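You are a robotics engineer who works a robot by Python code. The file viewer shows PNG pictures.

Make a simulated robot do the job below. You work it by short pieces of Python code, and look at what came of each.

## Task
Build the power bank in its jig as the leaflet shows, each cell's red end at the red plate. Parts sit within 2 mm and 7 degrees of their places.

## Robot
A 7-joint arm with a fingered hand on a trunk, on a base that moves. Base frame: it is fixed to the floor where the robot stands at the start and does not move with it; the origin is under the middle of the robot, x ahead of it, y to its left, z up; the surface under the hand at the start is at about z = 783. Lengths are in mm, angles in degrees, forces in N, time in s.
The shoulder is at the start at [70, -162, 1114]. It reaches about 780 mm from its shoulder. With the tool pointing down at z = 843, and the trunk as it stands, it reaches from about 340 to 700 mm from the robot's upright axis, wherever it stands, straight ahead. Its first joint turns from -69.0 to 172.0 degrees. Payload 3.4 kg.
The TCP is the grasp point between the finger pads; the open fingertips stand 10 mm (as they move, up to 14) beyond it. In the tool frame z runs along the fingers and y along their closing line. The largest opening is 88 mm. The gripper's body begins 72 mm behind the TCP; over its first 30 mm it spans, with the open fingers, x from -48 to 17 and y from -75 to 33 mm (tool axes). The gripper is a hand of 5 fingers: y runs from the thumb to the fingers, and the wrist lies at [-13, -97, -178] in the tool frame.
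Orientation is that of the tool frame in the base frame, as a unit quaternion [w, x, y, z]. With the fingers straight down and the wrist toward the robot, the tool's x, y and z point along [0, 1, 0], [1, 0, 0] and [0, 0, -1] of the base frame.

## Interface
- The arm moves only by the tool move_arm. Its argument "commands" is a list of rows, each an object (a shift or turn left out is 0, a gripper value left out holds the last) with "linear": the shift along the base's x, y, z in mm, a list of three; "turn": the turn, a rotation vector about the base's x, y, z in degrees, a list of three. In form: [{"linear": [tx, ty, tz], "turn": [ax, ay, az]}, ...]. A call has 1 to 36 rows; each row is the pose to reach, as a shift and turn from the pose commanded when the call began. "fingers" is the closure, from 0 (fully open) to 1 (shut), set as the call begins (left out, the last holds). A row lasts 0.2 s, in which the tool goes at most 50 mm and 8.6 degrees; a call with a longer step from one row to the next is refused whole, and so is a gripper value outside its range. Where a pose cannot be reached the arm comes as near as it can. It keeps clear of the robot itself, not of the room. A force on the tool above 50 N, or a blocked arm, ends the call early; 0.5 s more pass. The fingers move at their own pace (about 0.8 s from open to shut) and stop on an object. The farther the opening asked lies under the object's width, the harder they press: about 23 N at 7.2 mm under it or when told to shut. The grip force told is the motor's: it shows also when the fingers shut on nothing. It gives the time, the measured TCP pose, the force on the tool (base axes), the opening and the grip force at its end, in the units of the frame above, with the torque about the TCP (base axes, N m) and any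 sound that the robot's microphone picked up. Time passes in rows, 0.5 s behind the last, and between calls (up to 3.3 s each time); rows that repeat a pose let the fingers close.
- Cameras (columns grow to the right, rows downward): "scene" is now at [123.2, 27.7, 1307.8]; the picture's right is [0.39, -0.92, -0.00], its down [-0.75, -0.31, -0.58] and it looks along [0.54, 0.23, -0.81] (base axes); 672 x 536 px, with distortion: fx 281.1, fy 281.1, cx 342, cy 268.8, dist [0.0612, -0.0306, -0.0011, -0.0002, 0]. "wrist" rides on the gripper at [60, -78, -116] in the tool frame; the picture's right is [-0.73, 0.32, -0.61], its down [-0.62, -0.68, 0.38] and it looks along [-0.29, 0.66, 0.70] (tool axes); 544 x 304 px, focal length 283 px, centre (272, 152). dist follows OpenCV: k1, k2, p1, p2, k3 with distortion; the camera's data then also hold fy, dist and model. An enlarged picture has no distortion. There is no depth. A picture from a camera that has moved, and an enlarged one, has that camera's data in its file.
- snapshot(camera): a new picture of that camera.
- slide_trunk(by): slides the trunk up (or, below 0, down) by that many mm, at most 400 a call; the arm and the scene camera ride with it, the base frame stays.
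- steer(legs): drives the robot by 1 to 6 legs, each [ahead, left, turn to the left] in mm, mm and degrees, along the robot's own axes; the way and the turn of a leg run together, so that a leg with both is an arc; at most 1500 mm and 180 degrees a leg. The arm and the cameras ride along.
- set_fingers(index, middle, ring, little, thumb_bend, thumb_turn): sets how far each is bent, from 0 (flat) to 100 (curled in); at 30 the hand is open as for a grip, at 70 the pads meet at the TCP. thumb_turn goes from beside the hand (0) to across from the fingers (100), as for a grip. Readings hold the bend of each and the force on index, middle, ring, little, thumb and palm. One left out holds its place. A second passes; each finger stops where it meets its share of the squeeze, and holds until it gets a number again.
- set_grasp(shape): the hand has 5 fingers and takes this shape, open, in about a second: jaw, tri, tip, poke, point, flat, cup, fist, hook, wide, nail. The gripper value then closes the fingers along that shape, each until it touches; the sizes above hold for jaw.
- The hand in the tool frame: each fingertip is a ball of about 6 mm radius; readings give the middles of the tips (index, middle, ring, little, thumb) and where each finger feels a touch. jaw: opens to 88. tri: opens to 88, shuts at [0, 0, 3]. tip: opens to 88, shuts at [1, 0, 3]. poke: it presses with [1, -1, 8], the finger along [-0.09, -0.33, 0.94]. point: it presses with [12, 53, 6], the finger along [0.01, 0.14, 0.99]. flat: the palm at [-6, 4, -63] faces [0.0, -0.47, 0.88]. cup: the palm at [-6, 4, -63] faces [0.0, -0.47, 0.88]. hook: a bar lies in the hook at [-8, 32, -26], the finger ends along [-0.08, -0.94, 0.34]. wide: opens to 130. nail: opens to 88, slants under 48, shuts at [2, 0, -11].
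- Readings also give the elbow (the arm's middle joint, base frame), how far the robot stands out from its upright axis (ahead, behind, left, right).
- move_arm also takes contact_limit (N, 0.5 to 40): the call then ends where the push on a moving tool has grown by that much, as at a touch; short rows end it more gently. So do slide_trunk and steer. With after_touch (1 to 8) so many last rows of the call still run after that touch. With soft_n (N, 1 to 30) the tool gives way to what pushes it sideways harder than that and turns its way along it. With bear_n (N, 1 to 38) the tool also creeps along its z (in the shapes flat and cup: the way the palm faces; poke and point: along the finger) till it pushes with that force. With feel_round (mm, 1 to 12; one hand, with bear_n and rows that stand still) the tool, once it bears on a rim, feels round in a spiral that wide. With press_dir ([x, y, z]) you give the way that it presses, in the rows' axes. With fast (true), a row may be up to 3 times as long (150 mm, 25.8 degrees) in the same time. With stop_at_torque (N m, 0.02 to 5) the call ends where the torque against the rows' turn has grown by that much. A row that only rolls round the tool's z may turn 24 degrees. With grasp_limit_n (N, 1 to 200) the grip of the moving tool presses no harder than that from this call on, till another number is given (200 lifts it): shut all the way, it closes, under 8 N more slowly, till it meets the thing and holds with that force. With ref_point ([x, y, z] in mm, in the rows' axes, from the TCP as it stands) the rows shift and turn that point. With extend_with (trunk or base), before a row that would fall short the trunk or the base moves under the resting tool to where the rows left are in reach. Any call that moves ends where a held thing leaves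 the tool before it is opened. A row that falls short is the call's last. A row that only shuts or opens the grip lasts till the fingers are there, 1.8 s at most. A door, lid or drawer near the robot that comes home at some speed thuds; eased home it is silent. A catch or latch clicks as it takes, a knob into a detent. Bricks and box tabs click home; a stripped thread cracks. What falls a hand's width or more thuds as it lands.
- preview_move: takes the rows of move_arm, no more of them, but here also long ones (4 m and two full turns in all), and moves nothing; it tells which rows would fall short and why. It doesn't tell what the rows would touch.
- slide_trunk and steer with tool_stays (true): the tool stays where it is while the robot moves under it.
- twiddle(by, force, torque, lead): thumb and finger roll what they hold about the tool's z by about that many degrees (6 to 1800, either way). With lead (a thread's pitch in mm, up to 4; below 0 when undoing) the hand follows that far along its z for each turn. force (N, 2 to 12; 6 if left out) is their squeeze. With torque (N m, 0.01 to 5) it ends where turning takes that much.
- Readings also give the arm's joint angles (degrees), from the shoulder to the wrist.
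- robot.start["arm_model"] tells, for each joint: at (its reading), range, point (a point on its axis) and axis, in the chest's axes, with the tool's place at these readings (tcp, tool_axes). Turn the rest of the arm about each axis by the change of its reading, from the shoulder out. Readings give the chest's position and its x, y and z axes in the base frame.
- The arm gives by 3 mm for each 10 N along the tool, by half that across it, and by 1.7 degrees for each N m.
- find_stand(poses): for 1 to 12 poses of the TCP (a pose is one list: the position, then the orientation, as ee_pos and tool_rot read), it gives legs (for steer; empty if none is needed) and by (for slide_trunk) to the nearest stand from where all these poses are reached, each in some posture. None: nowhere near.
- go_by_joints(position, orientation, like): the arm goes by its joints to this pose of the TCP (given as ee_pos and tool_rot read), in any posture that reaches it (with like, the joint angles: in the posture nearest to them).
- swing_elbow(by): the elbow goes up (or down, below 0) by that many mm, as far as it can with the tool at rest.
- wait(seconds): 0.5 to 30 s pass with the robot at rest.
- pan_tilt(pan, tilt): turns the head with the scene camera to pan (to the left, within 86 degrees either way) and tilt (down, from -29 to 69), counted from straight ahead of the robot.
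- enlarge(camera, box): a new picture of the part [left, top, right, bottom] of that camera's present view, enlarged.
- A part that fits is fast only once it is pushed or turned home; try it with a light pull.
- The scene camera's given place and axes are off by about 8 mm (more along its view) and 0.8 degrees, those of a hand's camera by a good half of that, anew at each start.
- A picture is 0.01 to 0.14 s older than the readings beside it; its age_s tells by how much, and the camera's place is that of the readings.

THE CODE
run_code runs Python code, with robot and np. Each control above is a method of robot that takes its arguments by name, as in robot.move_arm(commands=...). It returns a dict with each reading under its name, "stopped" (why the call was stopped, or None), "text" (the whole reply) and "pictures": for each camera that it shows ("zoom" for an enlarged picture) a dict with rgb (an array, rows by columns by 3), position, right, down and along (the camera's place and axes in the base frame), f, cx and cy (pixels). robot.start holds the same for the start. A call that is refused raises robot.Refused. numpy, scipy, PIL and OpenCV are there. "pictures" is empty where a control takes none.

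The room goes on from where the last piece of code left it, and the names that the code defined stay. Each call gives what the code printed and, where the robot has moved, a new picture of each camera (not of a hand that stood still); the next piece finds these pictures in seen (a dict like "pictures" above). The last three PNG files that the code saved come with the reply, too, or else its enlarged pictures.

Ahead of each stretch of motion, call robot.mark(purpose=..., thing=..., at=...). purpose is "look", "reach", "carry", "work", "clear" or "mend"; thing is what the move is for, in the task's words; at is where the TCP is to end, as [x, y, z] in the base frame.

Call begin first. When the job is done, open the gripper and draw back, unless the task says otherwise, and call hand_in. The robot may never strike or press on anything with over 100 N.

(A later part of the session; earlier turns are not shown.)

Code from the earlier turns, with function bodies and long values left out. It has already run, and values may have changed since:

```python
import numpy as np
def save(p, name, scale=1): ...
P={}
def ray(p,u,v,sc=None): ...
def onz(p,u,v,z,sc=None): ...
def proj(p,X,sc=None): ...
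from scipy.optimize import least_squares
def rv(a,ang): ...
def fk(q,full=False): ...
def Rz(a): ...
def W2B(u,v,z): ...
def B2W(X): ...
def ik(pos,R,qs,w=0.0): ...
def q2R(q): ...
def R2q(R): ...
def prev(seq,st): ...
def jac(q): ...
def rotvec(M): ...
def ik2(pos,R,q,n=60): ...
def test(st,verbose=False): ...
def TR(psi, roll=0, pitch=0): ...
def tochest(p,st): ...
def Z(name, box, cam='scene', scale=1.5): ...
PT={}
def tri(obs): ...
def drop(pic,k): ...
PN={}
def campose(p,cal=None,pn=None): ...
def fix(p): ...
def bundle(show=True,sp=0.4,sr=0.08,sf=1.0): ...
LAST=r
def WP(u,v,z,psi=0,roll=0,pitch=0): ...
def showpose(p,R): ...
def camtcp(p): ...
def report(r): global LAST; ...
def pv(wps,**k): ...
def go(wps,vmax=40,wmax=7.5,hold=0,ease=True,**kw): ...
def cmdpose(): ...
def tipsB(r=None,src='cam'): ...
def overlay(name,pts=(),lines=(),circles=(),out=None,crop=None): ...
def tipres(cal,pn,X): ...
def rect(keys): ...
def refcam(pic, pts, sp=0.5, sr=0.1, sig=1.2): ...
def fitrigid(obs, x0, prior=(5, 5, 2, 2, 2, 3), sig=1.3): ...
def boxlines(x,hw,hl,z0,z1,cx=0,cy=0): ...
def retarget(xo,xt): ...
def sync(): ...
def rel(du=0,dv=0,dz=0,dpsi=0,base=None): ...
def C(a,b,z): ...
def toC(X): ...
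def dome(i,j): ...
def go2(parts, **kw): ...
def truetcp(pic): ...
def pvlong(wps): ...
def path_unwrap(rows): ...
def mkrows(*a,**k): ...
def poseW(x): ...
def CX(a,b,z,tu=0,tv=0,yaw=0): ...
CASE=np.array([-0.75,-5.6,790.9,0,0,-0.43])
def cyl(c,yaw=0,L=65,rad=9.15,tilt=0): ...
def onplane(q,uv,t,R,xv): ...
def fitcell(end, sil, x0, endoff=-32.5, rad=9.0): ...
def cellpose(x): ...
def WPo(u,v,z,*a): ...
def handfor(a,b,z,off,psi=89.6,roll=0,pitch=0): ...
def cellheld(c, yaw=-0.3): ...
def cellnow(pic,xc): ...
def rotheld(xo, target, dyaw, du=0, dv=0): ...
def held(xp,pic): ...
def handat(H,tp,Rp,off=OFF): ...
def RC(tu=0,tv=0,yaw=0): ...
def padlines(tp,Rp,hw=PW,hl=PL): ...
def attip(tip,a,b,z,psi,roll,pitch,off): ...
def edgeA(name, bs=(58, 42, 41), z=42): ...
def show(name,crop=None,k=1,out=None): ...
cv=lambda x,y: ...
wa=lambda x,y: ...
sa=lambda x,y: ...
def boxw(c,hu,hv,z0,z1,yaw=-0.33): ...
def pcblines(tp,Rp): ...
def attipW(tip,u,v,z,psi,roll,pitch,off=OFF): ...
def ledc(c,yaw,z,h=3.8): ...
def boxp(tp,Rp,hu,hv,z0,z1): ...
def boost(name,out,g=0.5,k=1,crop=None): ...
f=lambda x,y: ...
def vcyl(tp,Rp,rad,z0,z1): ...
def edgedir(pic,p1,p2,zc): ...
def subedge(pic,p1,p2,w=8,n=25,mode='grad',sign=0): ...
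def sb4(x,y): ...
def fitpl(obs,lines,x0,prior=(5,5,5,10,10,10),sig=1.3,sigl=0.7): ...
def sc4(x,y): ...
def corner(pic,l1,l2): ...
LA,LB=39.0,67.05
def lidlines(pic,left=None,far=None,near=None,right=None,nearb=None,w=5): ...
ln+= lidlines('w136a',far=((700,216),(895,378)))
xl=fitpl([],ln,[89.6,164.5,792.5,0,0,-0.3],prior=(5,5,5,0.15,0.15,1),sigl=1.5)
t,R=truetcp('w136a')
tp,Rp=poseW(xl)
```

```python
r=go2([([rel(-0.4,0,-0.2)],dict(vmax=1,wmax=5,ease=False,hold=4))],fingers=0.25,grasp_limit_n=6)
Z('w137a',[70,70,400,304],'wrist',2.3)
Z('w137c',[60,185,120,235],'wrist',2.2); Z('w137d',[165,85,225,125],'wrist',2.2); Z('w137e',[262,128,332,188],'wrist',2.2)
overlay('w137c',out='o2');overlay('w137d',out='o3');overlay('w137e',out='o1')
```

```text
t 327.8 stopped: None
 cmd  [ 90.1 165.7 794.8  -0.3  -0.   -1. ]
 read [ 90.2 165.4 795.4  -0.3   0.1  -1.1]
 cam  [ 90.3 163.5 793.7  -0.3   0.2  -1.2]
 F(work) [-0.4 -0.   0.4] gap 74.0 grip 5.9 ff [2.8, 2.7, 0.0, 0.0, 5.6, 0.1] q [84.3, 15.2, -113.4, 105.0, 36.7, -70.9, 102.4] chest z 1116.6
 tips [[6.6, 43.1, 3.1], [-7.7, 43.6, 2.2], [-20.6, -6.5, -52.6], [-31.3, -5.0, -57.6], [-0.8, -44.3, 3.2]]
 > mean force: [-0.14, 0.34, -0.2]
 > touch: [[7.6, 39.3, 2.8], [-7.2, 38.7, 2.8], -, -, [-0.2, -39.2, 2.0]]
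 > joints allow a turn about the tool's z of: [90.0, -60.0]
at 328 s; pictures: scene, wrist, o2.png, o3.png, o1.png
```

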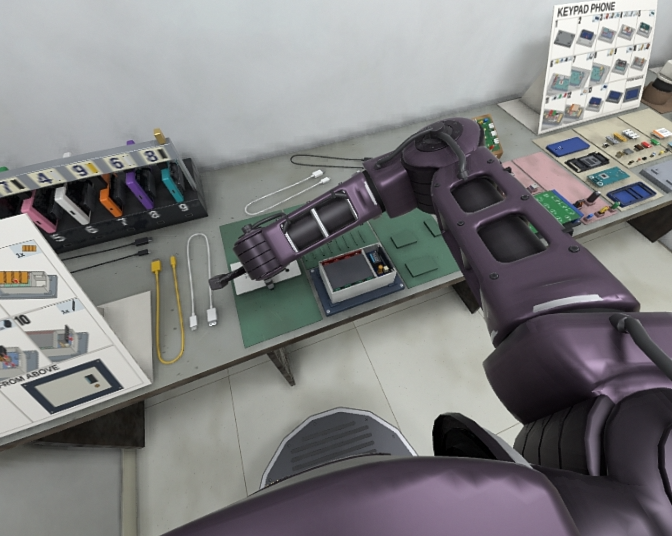

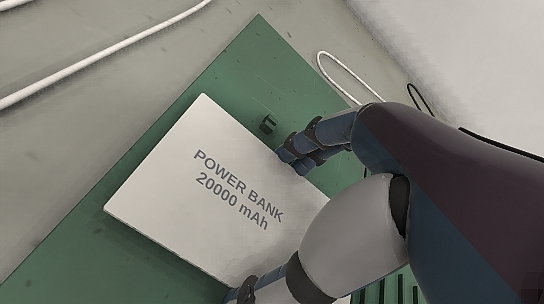

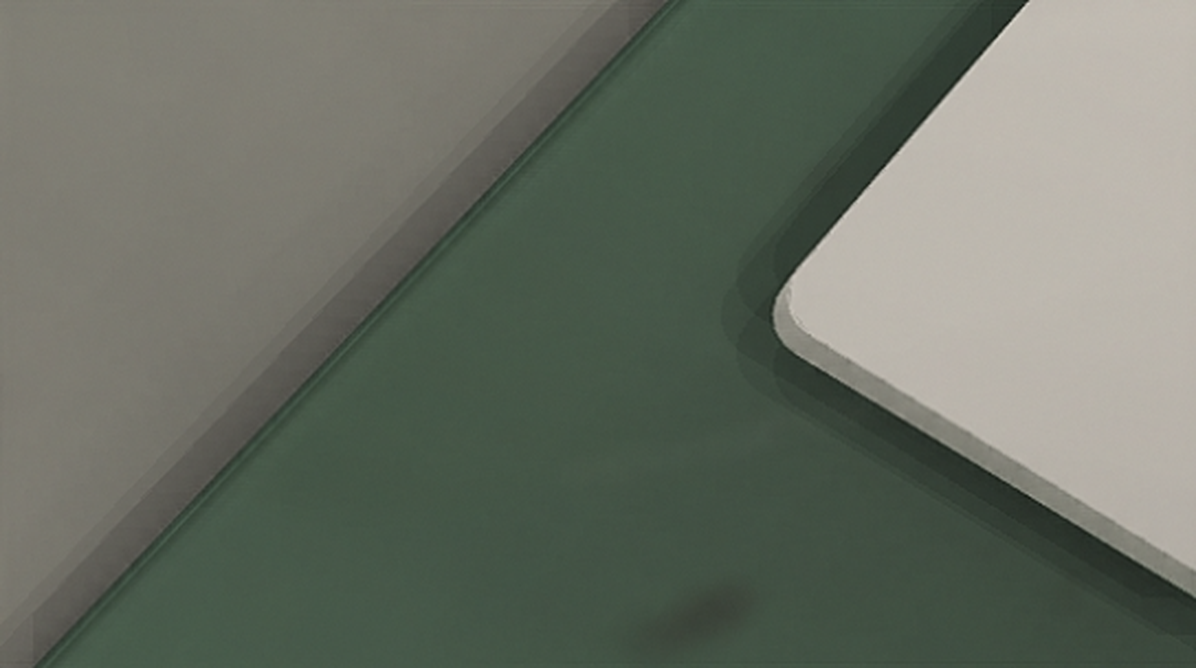

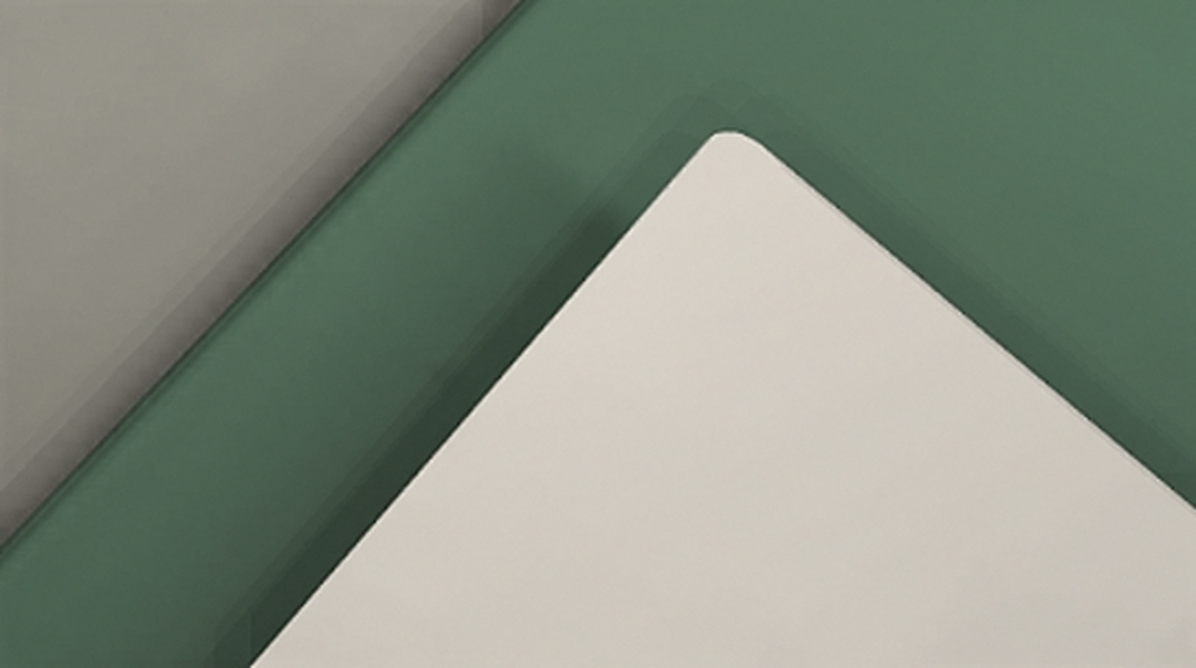

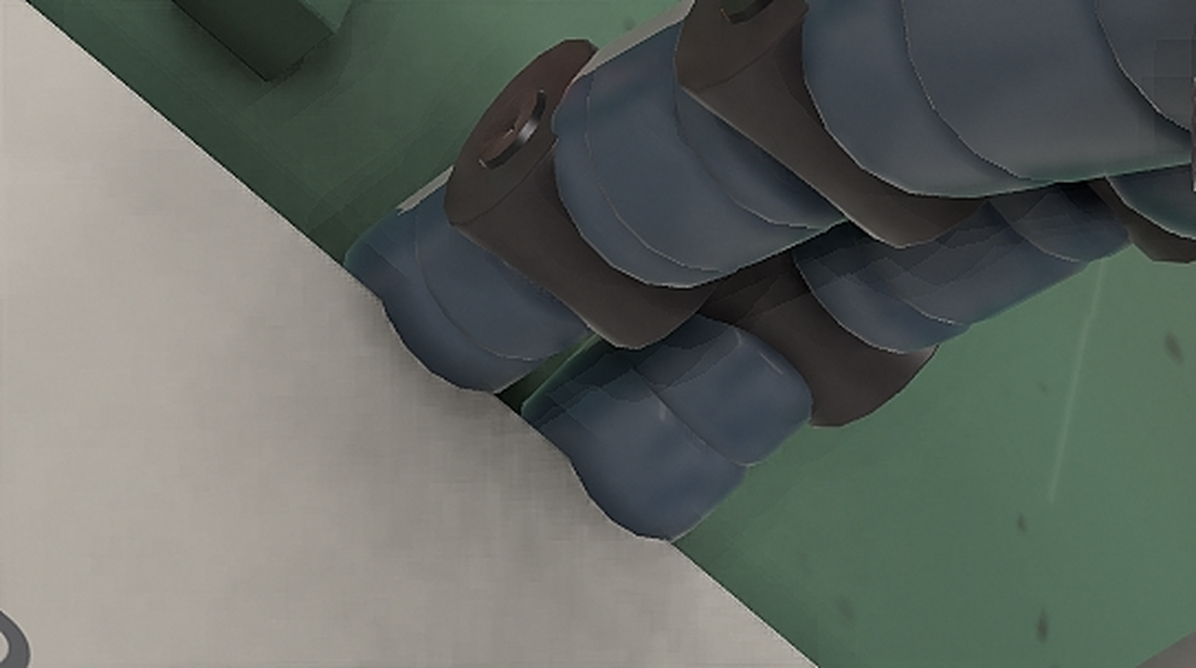

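```python
ln=lidlines('w137c',left=((1018,10),(800,262)),nearb=((815,368),(1180,588)),w=8)+lidlines('w137d',left=((696,153),(262,653)),far=((780,159),(1185,500)),w=8)
ln+= [('w137c',(-LA,LB,0),(-LA,-LB,0),subedge('w137c',(820,343),(1185,564),w=6))]
ln+= lidlines('w137e',far=((40,12),(330,252)))+lidlines('w137e',far=((690,558),(810,659)))
xl=fitpl([],ln,[89.6,164.5,792.5,0,0,-0.3],prior=(5,5,5,0.5,0.5,1),sigl=1.5)
H=held(xl,'w137c'); print(H[0])
tq,Rq=poseW(CX(0,0,55)); w=handat(H,tq,Rq,off=[0,1.7,0.8]); s=showpose(*w); print(s)
robot.mark(purpose='carry',thing='lid',at=[float(x) for x in handat(H,*poseW(CX(0,0,46.4)),off=[0,1.7,0.8])[0]])
wps=[WP(88,160,835,-0.3,0,-1),WP(55,100,866,-0.3,0,-1),WP(s[0]+6,s[1]+10,864,*s[3:]),w]
pv([rel(0,0,10)]+wps,vmax=25)
r=go2([([rel(0,0,10)],dict(vmax=5,wmax=5,ease=True)),(wps,dict(vmax=22,wmax=5,ease=True,hold=1))])
Z('w138a',[70,70,400,304],'wrist',2.3)
Z('s138a',[300,225,405,315],'scene',1.9)
```

```text
fit [ 89.95 163.82 792.62  -0.    -0.11  -0.29] +- [0.25 0.02 0.54 0.08 0.43 0.04] res [ 0.1 -0.2 -0.2 -0.2 -0.1  0.1  0.2 -0.3  0.1  0.3  0.   0.   0.   0. ]
[ 0.3 -0.4  1.1]
[ -0.4  -4.2 847.8  -0.5   0.2  -1.1]
12 rows: every row is in reach
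t 331.8 stopped: None
 cmd  [ -0.4  -4.2 847.8  -0.5   0.2  -1.1]
 read [  0.   -5.3 848.1  -0.8   0.1  -1.2]
 cam  [  0.4  -6.2 847.2  -0.7   0.1  -1.3]
 F(work) [-0.1  0.3 -0.5] gap 74.2 grip 6.1 ff [2.8, 2.8, 0.1, 0.0, 5.8, 0.0] q [95.9, 53.0, -121.8, 137.8, 30.6, -68.9, 96.8] chest z 1118.1
 tips [[6.6, 43.1, 3.1], [-7.7, 43.6, 2.2], [-20.4, -3.7, -55.2], [-30.9, -4.8, -59.2], [-0.8, -44.3, 3.2]]
 > touch: [[6.2, 39.0, 3.7], [-6.9, 39.2, 2.9], -, -, [-0.5, -39.4, 1.8]]
 > joints allow a turn about the tool's z of: [80.0, -50.0]
at 332 s; pictures: scene, wrist, w138a.png, s138a.png
```

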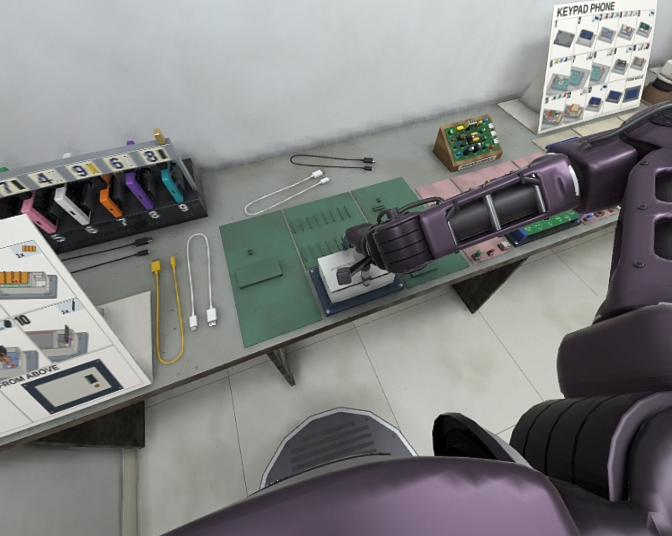

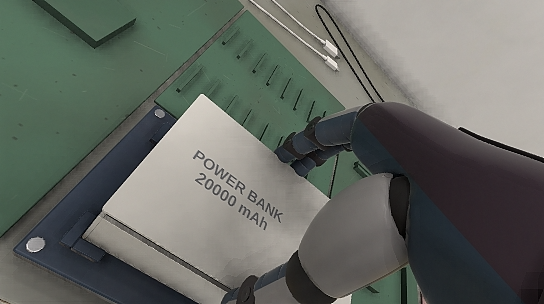

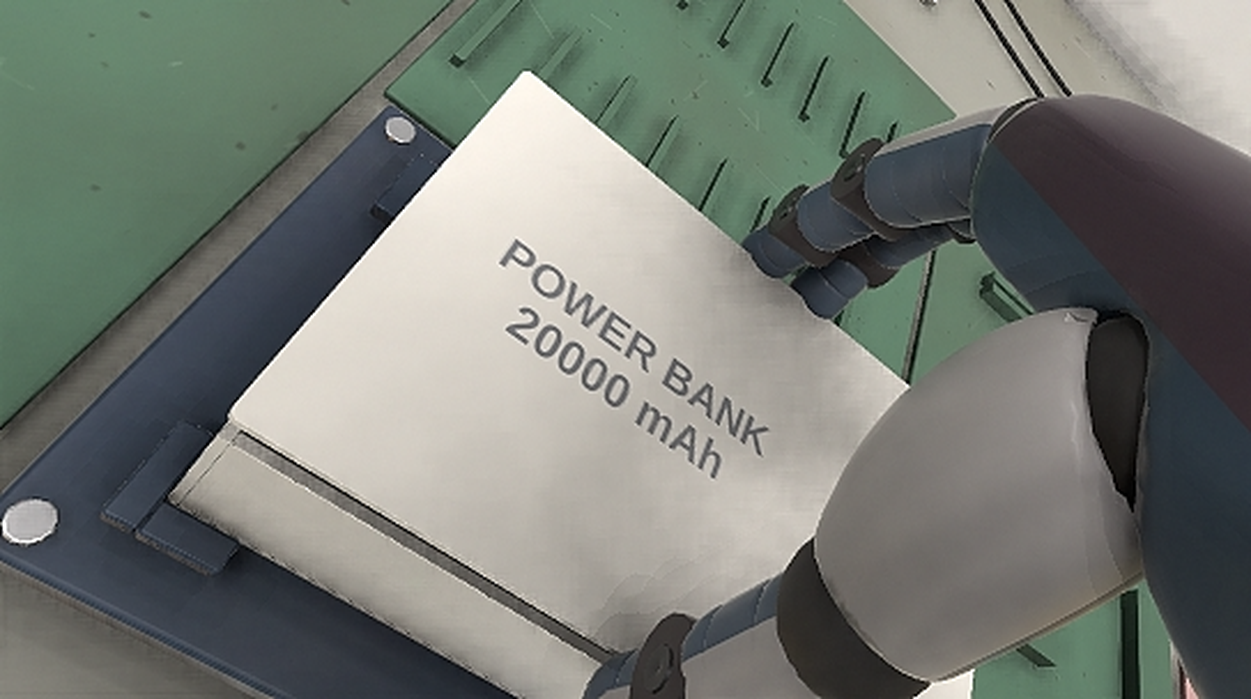

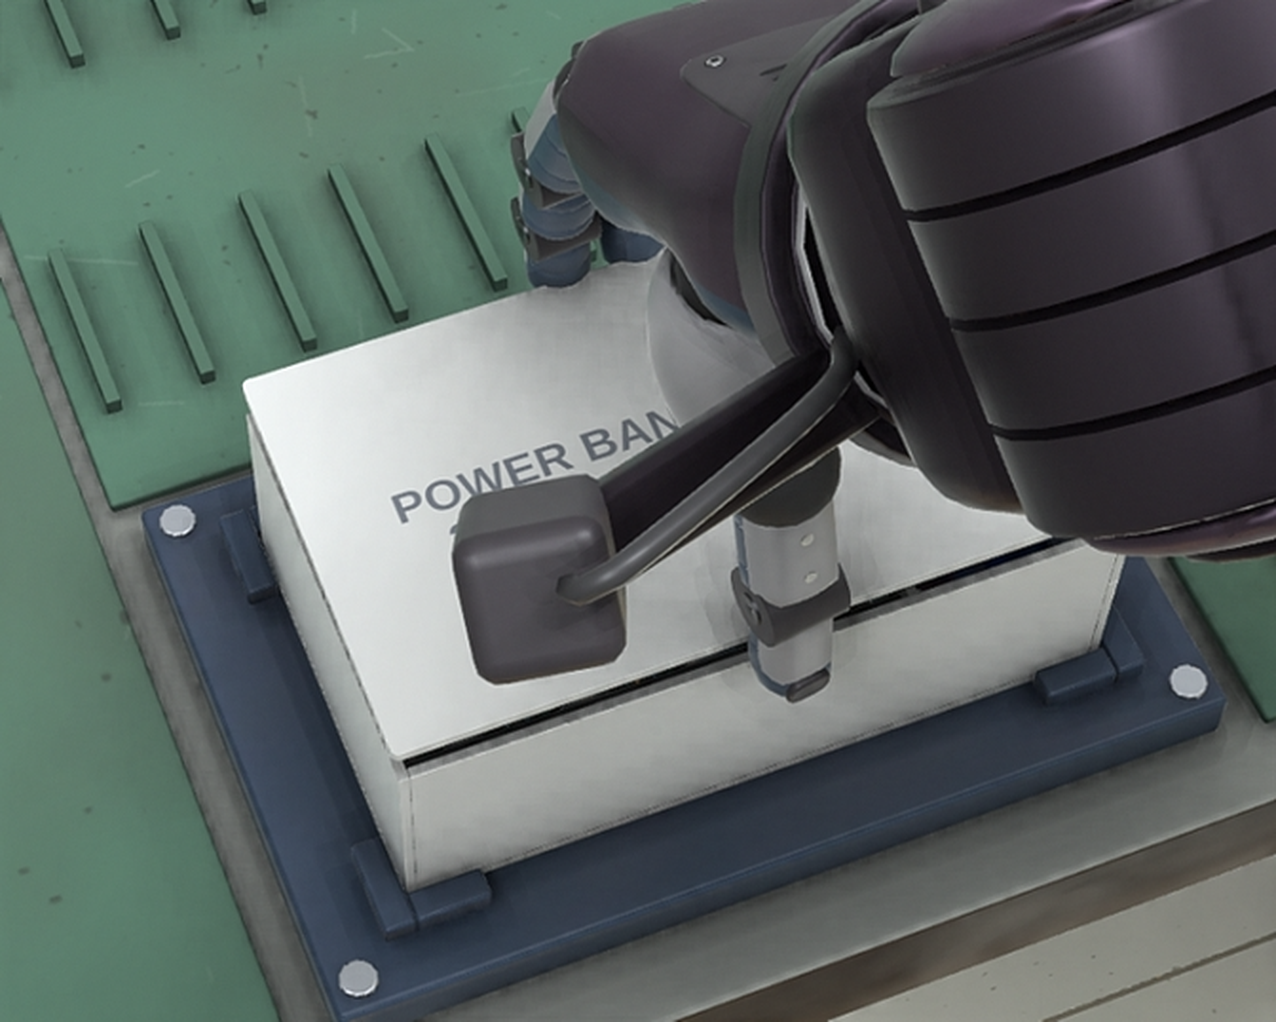

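```python
Z('w138c',[75,195,145,255],'wrist',2.2); Z('w138d',[165,85,225,125],'wrist',2.2); Z('w138e',[262,128,332,188],'wrist',2.2); Z('w138f',[165,255,235,300],'wrist',2.2)
Z('s138b',[318,278,346,300],'scene',1.6); Z('s138c',[308,252,334,274],'scene',1.6); Z('s138d',[368,264,396,286],'scene',1.6)
overlay('w138c',pts=[PT['CNL']],out='o1');overlay('w138f',out='o2');overlay('s138b',pts=[PT['CNL']],out='o3')
print([ (k,toC(PT[k]).round(1)) for k in ['CNL','CFL','CFR','CNR','sNL','sFL','sNR']])
```

```text
[('CNL', array([-39. ,  66.9,  44.4])), ('CFL', array([39. , 66.9, 44.4])), ('CFR', array([ 38.9, -66.8,  44.4])), ('CNR', array([-39. , -66.9,  44.3])), ('sNL', array([-50.3,  79.9,   1.5])), ('sFL', array([49.8, 80.2,  1.4])), ('sNR', array([-49.8, -80.3,   1.5]))]
at 332 s; pictures: o1.png, o2.png, o3.png
```

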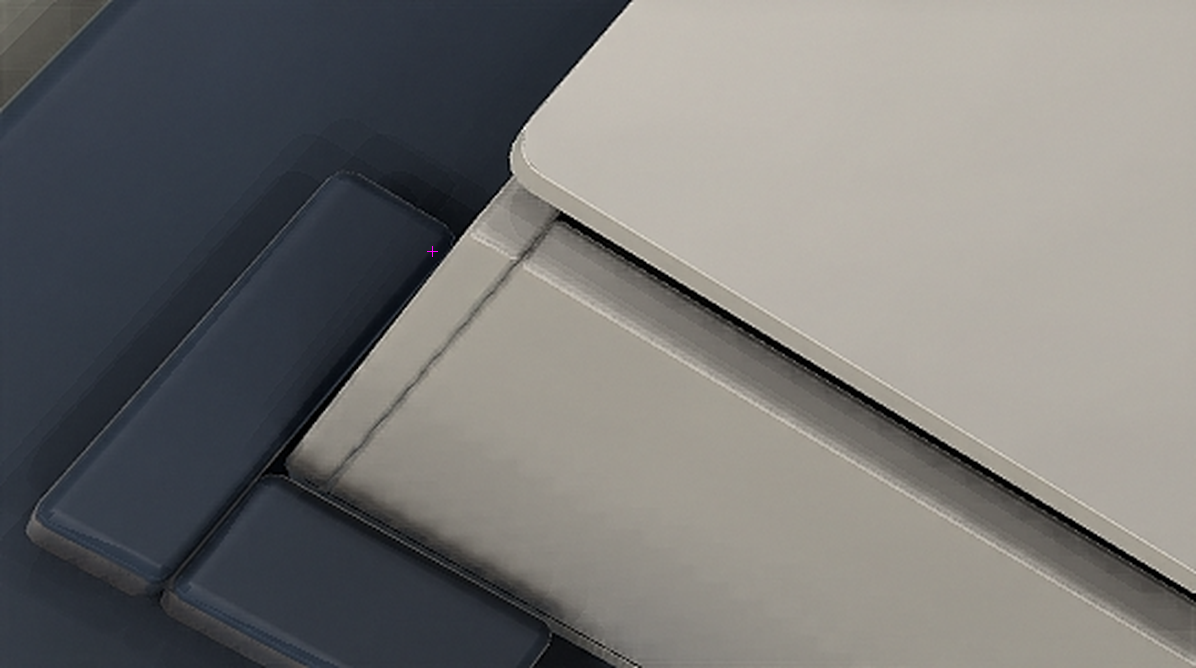

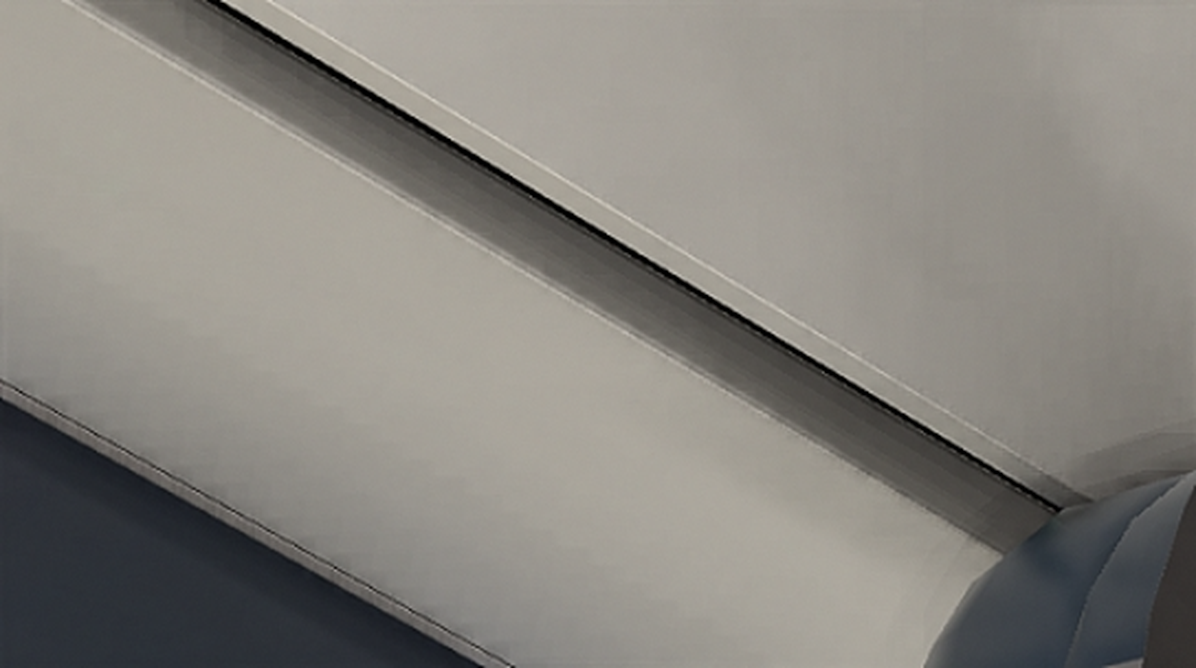

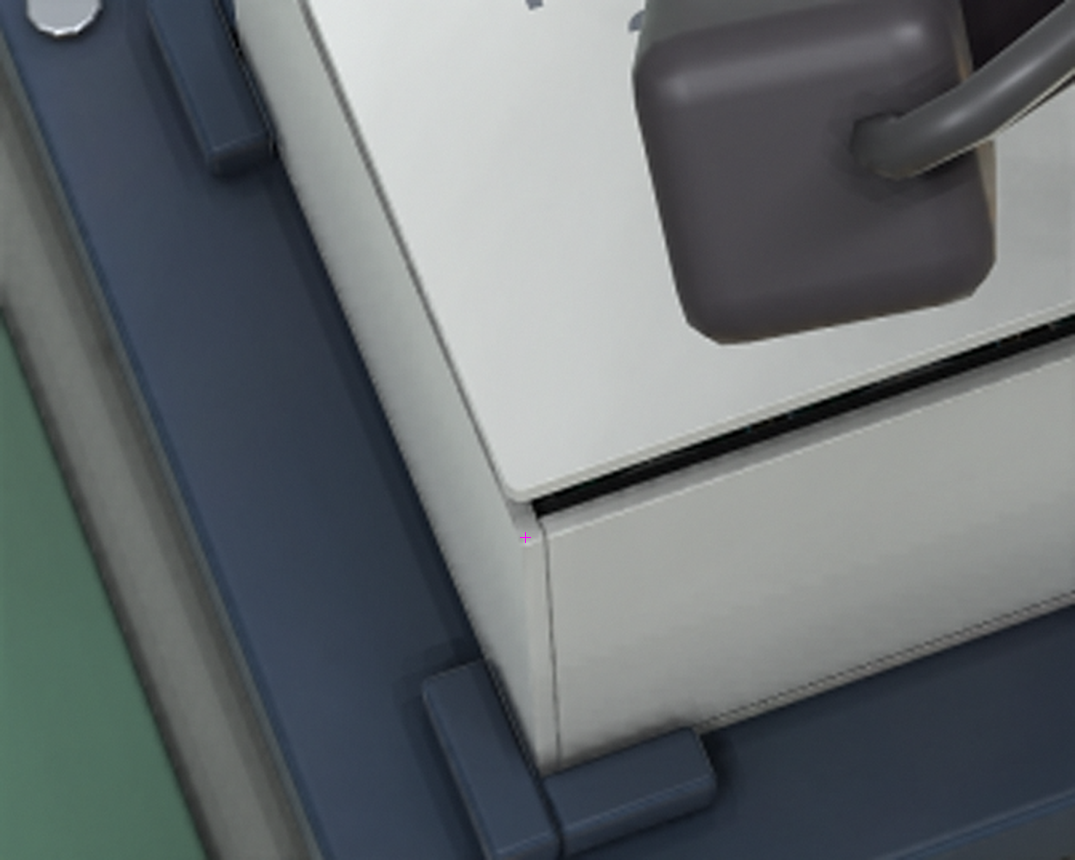

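```python
overlay('w138d',out='o1');overlay('s138c',pts=[PT['CFL']],out='o2');overlay('s138d',pts=[PT['CNRo']],out='o3')
```

```text
at 332 s; pictures: o1.png, o2.png, o3.png
```

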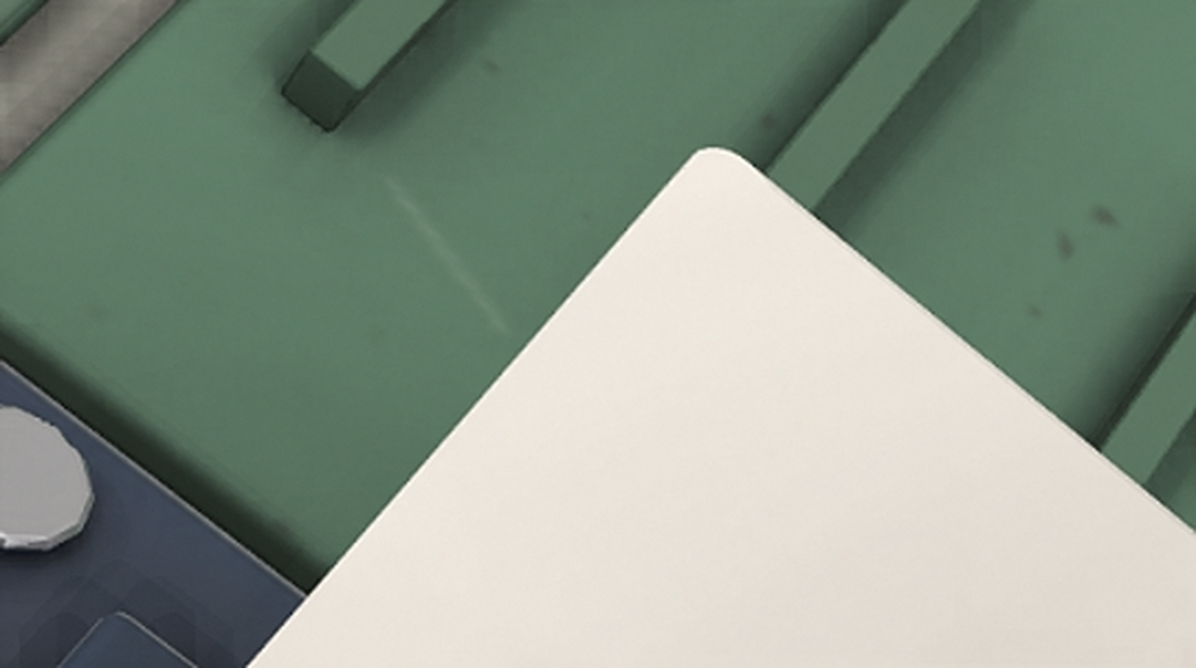

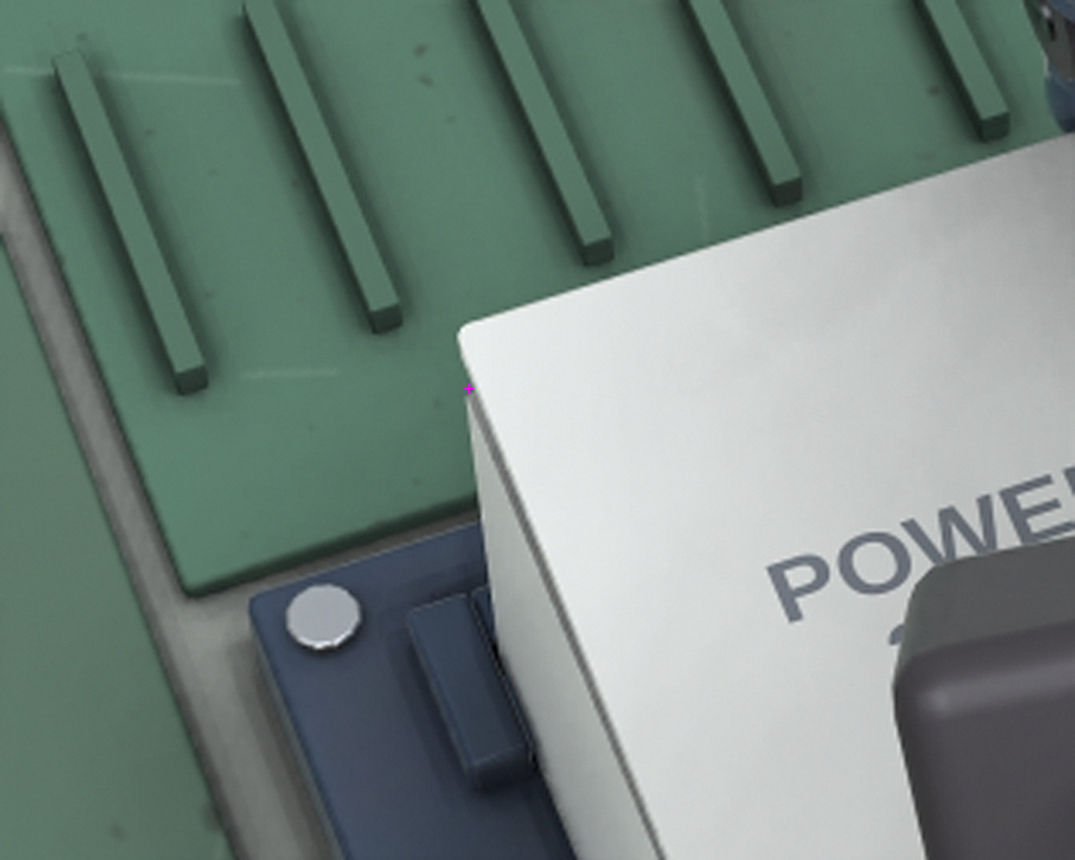

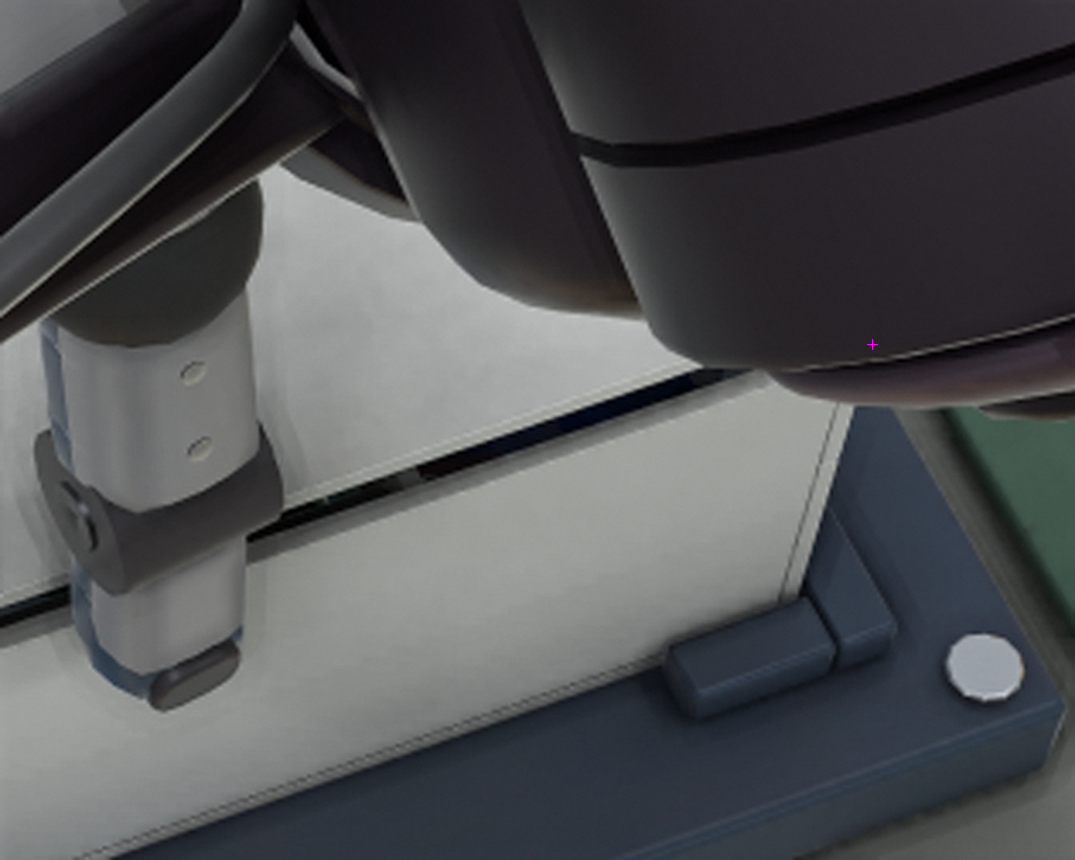

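```python
from scipy.ndimage import map_coordinates
def sub2(pic,p1,p2,w=5,n=25,mode='grad'):
    # mode: 'light' ridge, 'dark' ridge, 'up' (gets brighter to the left-normal side), 'down', 'grad'
    p=P[pic]; s=p['scale']; g=p['rgb'].astype(float).mean(2)
    p1=np.array(p1,float);p2=np.array(p2,float); d=(p2-p1)/np.linalg.norm(p2-p1); nn=np.array([-d[1],d[0]]); pts=[]
    ts=np.arange(-w,w+0.01,0.25)
    for f in np.linspace(0,1,n):
        c=p1+f*(p2-p1); v=0
        for e in (-4,-2,0,2,4):
            xy=(c[None]+e*d+ts[:,None]*nn+0.5)/s-0.5; v=v+map_coordinates(g,[xy[:,1],xy[:,0]],order=3)
        sc={'light':v-v.min(),'dark':v.max()-v,'grad':np.abs(np.gradient(v)),'up':np.gradient(v),'down':-np.gradient(v)}[mode]
        sc=np.clip(sc-0.6*sc.max(),0,None)+1e-9; pts.append((f,(sc*ts).sum()/sc.sum()))
    pts=np.array(pts); k=np.polyfit(pts[:,0],pts[:,1],1)
    for _ in range(2):
        e=pts[:,1]-np.polyval(k,pts[:,0]); m=np.abs(e)<max(2*e.std(),0.3); k=np.polyfit(pts[m,0],pts[m,1],1)
    return p1+nn*k[1], p2+nn*(k[0]+k[1])
def refcaml(pts,lines,sp=0.8,sr=0.12,sig=1.5):
    a0=(pts+lines)[0][0]; key=(P[a0]['cam'],P[a0]['pid'])
    def f(x):
        PN[key]=x; r=[x/([sp]*3+[sr]*3)]
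        for a,m,uv in pts: r.append((proj(fix(P[a]),C(*m))-uv)/sig)
        for a,m1,m2,uvs in lines:
            q=fix(P[a]); A=proj(q,C(*m1));B=proj(q,C(*m2)); d=(B-A)/np.linalg.norm(B-A); n=np.array([-d[1],d[0]]); r.append((np.array(uvs)-A)@n/sig)
        return np.concatenate(r)
    s=least_squares(f,np.zeros(6)); f(s.x)
    with np.printoptions(precision=2): print('refcam',key,s.x,'after',(s.fun[6:]*sig).round(1))
nearR=((-LA,LB,44.4),(-LA,-LB,44.4)); leftR=((-LA,LB,44.4),(LA,LB,44.4)); vNL=((-LA,LB,44.4),(-LA,LB,0)); vFL=((LA,LB,44.4),(LA,LB,0)); vNR=((-LA,-LB,44.4),(-LA,-LB,0))
refcaml([('w138c',(-LA,LB,44.4),(469,234))],[('w138c',*nearR,sub2('w138c',(535,269),(1180,657),mode='light')),('w138f',*nearR,sub2('w138f',(80,8),(850,462),mode='light')),('w138c',*vNL,sub2('w138c',(462,240),(295,449)))])
refcaml([('s138b',(-LA,LB,44.4),(524,546)),('s138c',(LA,LB,44.4),(465,398))],[('s138b',*nearR,sub2('s138b',(560,536),(1065,362),mode='light',w=4)),('s138d',*nearR,sub2('s138d',(260,558),(760,387),mode='up',w=4)),
   ('s138c',*leftR,sub2('s138c',(472,415),(648,848),mode='up',w=4)),('s138d',*vNR,sub2('s138d',(852,415),(803,580)))])
nT=((-LA,LB,0),(-LA,-LB,0)); nB=((-LA,LB,-2),(-LA,-LB,-2)); lT=((-LA,LB,0),(LA,LB,0)); lB=((-LA,LB,-2),(LA,LB,-2)); fT=((LA,LB,0),(LA,-LB,0))
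lnw=[('w138c',*lT,sub2('w138c',(625,8),(535,115))),('w138c',*nT,sub2('w138c',(560,187),(1185,566),mode='light',w=4)),('w138c',*nB,sub2('w138c',(580,221),(1185,588),mode='down')),
     ('w138f',*nT,sub2('w138f',(285,9),(1040,468),mode='light',w=4)),('w138f',*nB,sub2('w138f',(235,9),(1040,499),mode='down')),
     ('w138d',*lT,sub2('w138d',(682,170),(258,652),w=6)),('w138d',*fT,sub2('w138d',(770,177),(1185,524),w=6)),('w138e',*fT,sub2('w138e',(40,20),(320,253),w=10))]
lns=[('s138c',*fT,sub2('s138c',(480,321),(1040,142))),('s138c',*lB,sub2('s138c',(482,410),(660,845),mode='down',w=4)),('s138b',*nB,sub2('s138b',(550,494),(1065,320),mode='down',w=4)),('s138d',*nB,sub2('s138d',(430,466),(690,372),mode='down',w=4))]
def showlid(x):
    tp,Rp=poseW(x)
    with np.printoptions(precision=2): print(' lid centre',toC(tp),'yaw',round(x[5]-CASE[5],2),'hole',toC(tp+Rp@[-19.05,-42.15,-2]),'corners z',[round(toC(tp+Rp@[i*LA,j*LB,-2])[2],1) for i,j in [(1,1),(1,-1),(-1,-1),(-1,1)]])
xl=fitpl([],lnw,CX(0,0,55),prior=(5,5,5,1,1,2),sigl=1.5); showlid(xl)
xl=fitpl([],lnw+lns,CX(0,0,55),prior=(5,5,5,1,1,2),sigl=1.5); showlid(xl)
```

```text
refcam ('wrist', 185) [-0.66  1.08 -0.25 -0.1   0.07 -0.03] after [-2.3 -1.7  0.2  0.1  0.1 -0.2  1.5  1.6]
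refcam ('scene', 185) [ 0.02 -0.02  0.34 -0.   -0.06 -0.06] after [-0.5  0.7  0.5 -0.8 -0.7  2.3 -0.6 -0.8  1.5 -1.3 -0.1  0.3]
fit [ -1.48  -5.12 846.29  -0.75   0.24  -0.78] +- [0.31 0.03 0.68 0.14 0.54 0.04] res [-0.1  0.1 -0.2  0.   0.1  0.1  0.  -0.1  0.  -0.   0.1 -0.1  0.1 -0.1  0.  -0. ]
 lid centre [-0.73  0.47 55.39] yaw -0.35 hole [-20.04 -41.58  54.02] corners z [np.float64(52.4), np.float64(54.1), np.float64(54.4), np.float64(52.7)]
fit [ -0.99  -5.11 845.24  -0.81  -0.66  -0.81] +- [0.1  0.02 0.2  0.12 0.16 0.04] res [-0.2 -0.  -0.3 -0.3  0.8  0.6 -0.4 -0.7  0.6  0.3 -0.1 -0.3  0.6  0.4  0.4  0.4 -2.6 -2.4  1.1  0.5 -0.6 -0.3  0.8 -0.1]
 lid centre [-0.24  0.49 54.34] yaw -0.38 hole [-19.55 -41.56  52.71] corners z [np.float64(51.9), np.float64(53.7), np.float64(52.8), np.float64(50.9)]
at 332 s; pictures: none, as the robot has not moved
```

```python
xl2=xl.copy(); xl2[0]-=0.15; xl2[2]+=0.3; xl2[4]=-0.4
w1=retarget(xl2,CX(0,0,52)); w=retarget(xl2,CX(0,0,49.7)); print(showpose(*w))
r=go2([([w1,w],dict(vmax=1.3,wmax=1,ease=False,hold=1))],contact_limit=2)
def lidpics(k):
    Z('w%dc'%k,[75,195,145,255],'wrist',2.2); Z('w%dd'%k,[165,85,225,125],'wrist',2.2); Z('w%de'%k,[262,128,332,188],'wrist',2.2); Z('w%df'%k,[165,255,235,300],'wrist',2.2)
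    Z('s%db'%k,[318,278,346,300],'scene',1.6); Z('s%dc'%k,[308,252,334,274],'scene',1.6); Z('s%dd'%k,[368,264,396,286],'scene',1.6)
lidpics(139)
overlay('w139c',out='o1');overlay('s139b',out='o2');overlay('s139d',out='o3')
```

```text
[  0.   -4.7 842.8  -0.1   1.   -0.7]
t 333.0 stopped: None
 cmd  [  0.   -4.7 842.8  -0.1   1.   -0.7]
 read [  0.1  -5.2 842.8  -0.3   0.8  -0.9]
 cam  [  0.   -6.6 842.8  -0.2   0.9  -1. ]
 F(work) [0.3 0.4 0. ] gap 74.2 grip 6.7 ff [3.0, 2.9, 0.0, 0.1, 5.7, 0.1] q [95.2, 53.6, -121.9, 137.1, 30.1, -67.0, 96.1] chest z 1118.1
 tips [[6.6, 43.1, 3.1], [-7.7, 43.6, 2.2], [-20.4, -3.7, -55.2], [-30.9, -4.8, -59.2], [-0.8, -44.3, 3.2]]
 > touch: [[7.3, 38.8, 3.5], [-7.4, 39.1, 2.3], -, -, [-0.6, -39.5, 2.4]]
 > joints allow a turn about the tool's z of: [80.0, -50.0]
at 333 s; pictures: scene, wrist, o1.png, o2.png, o3.png
```

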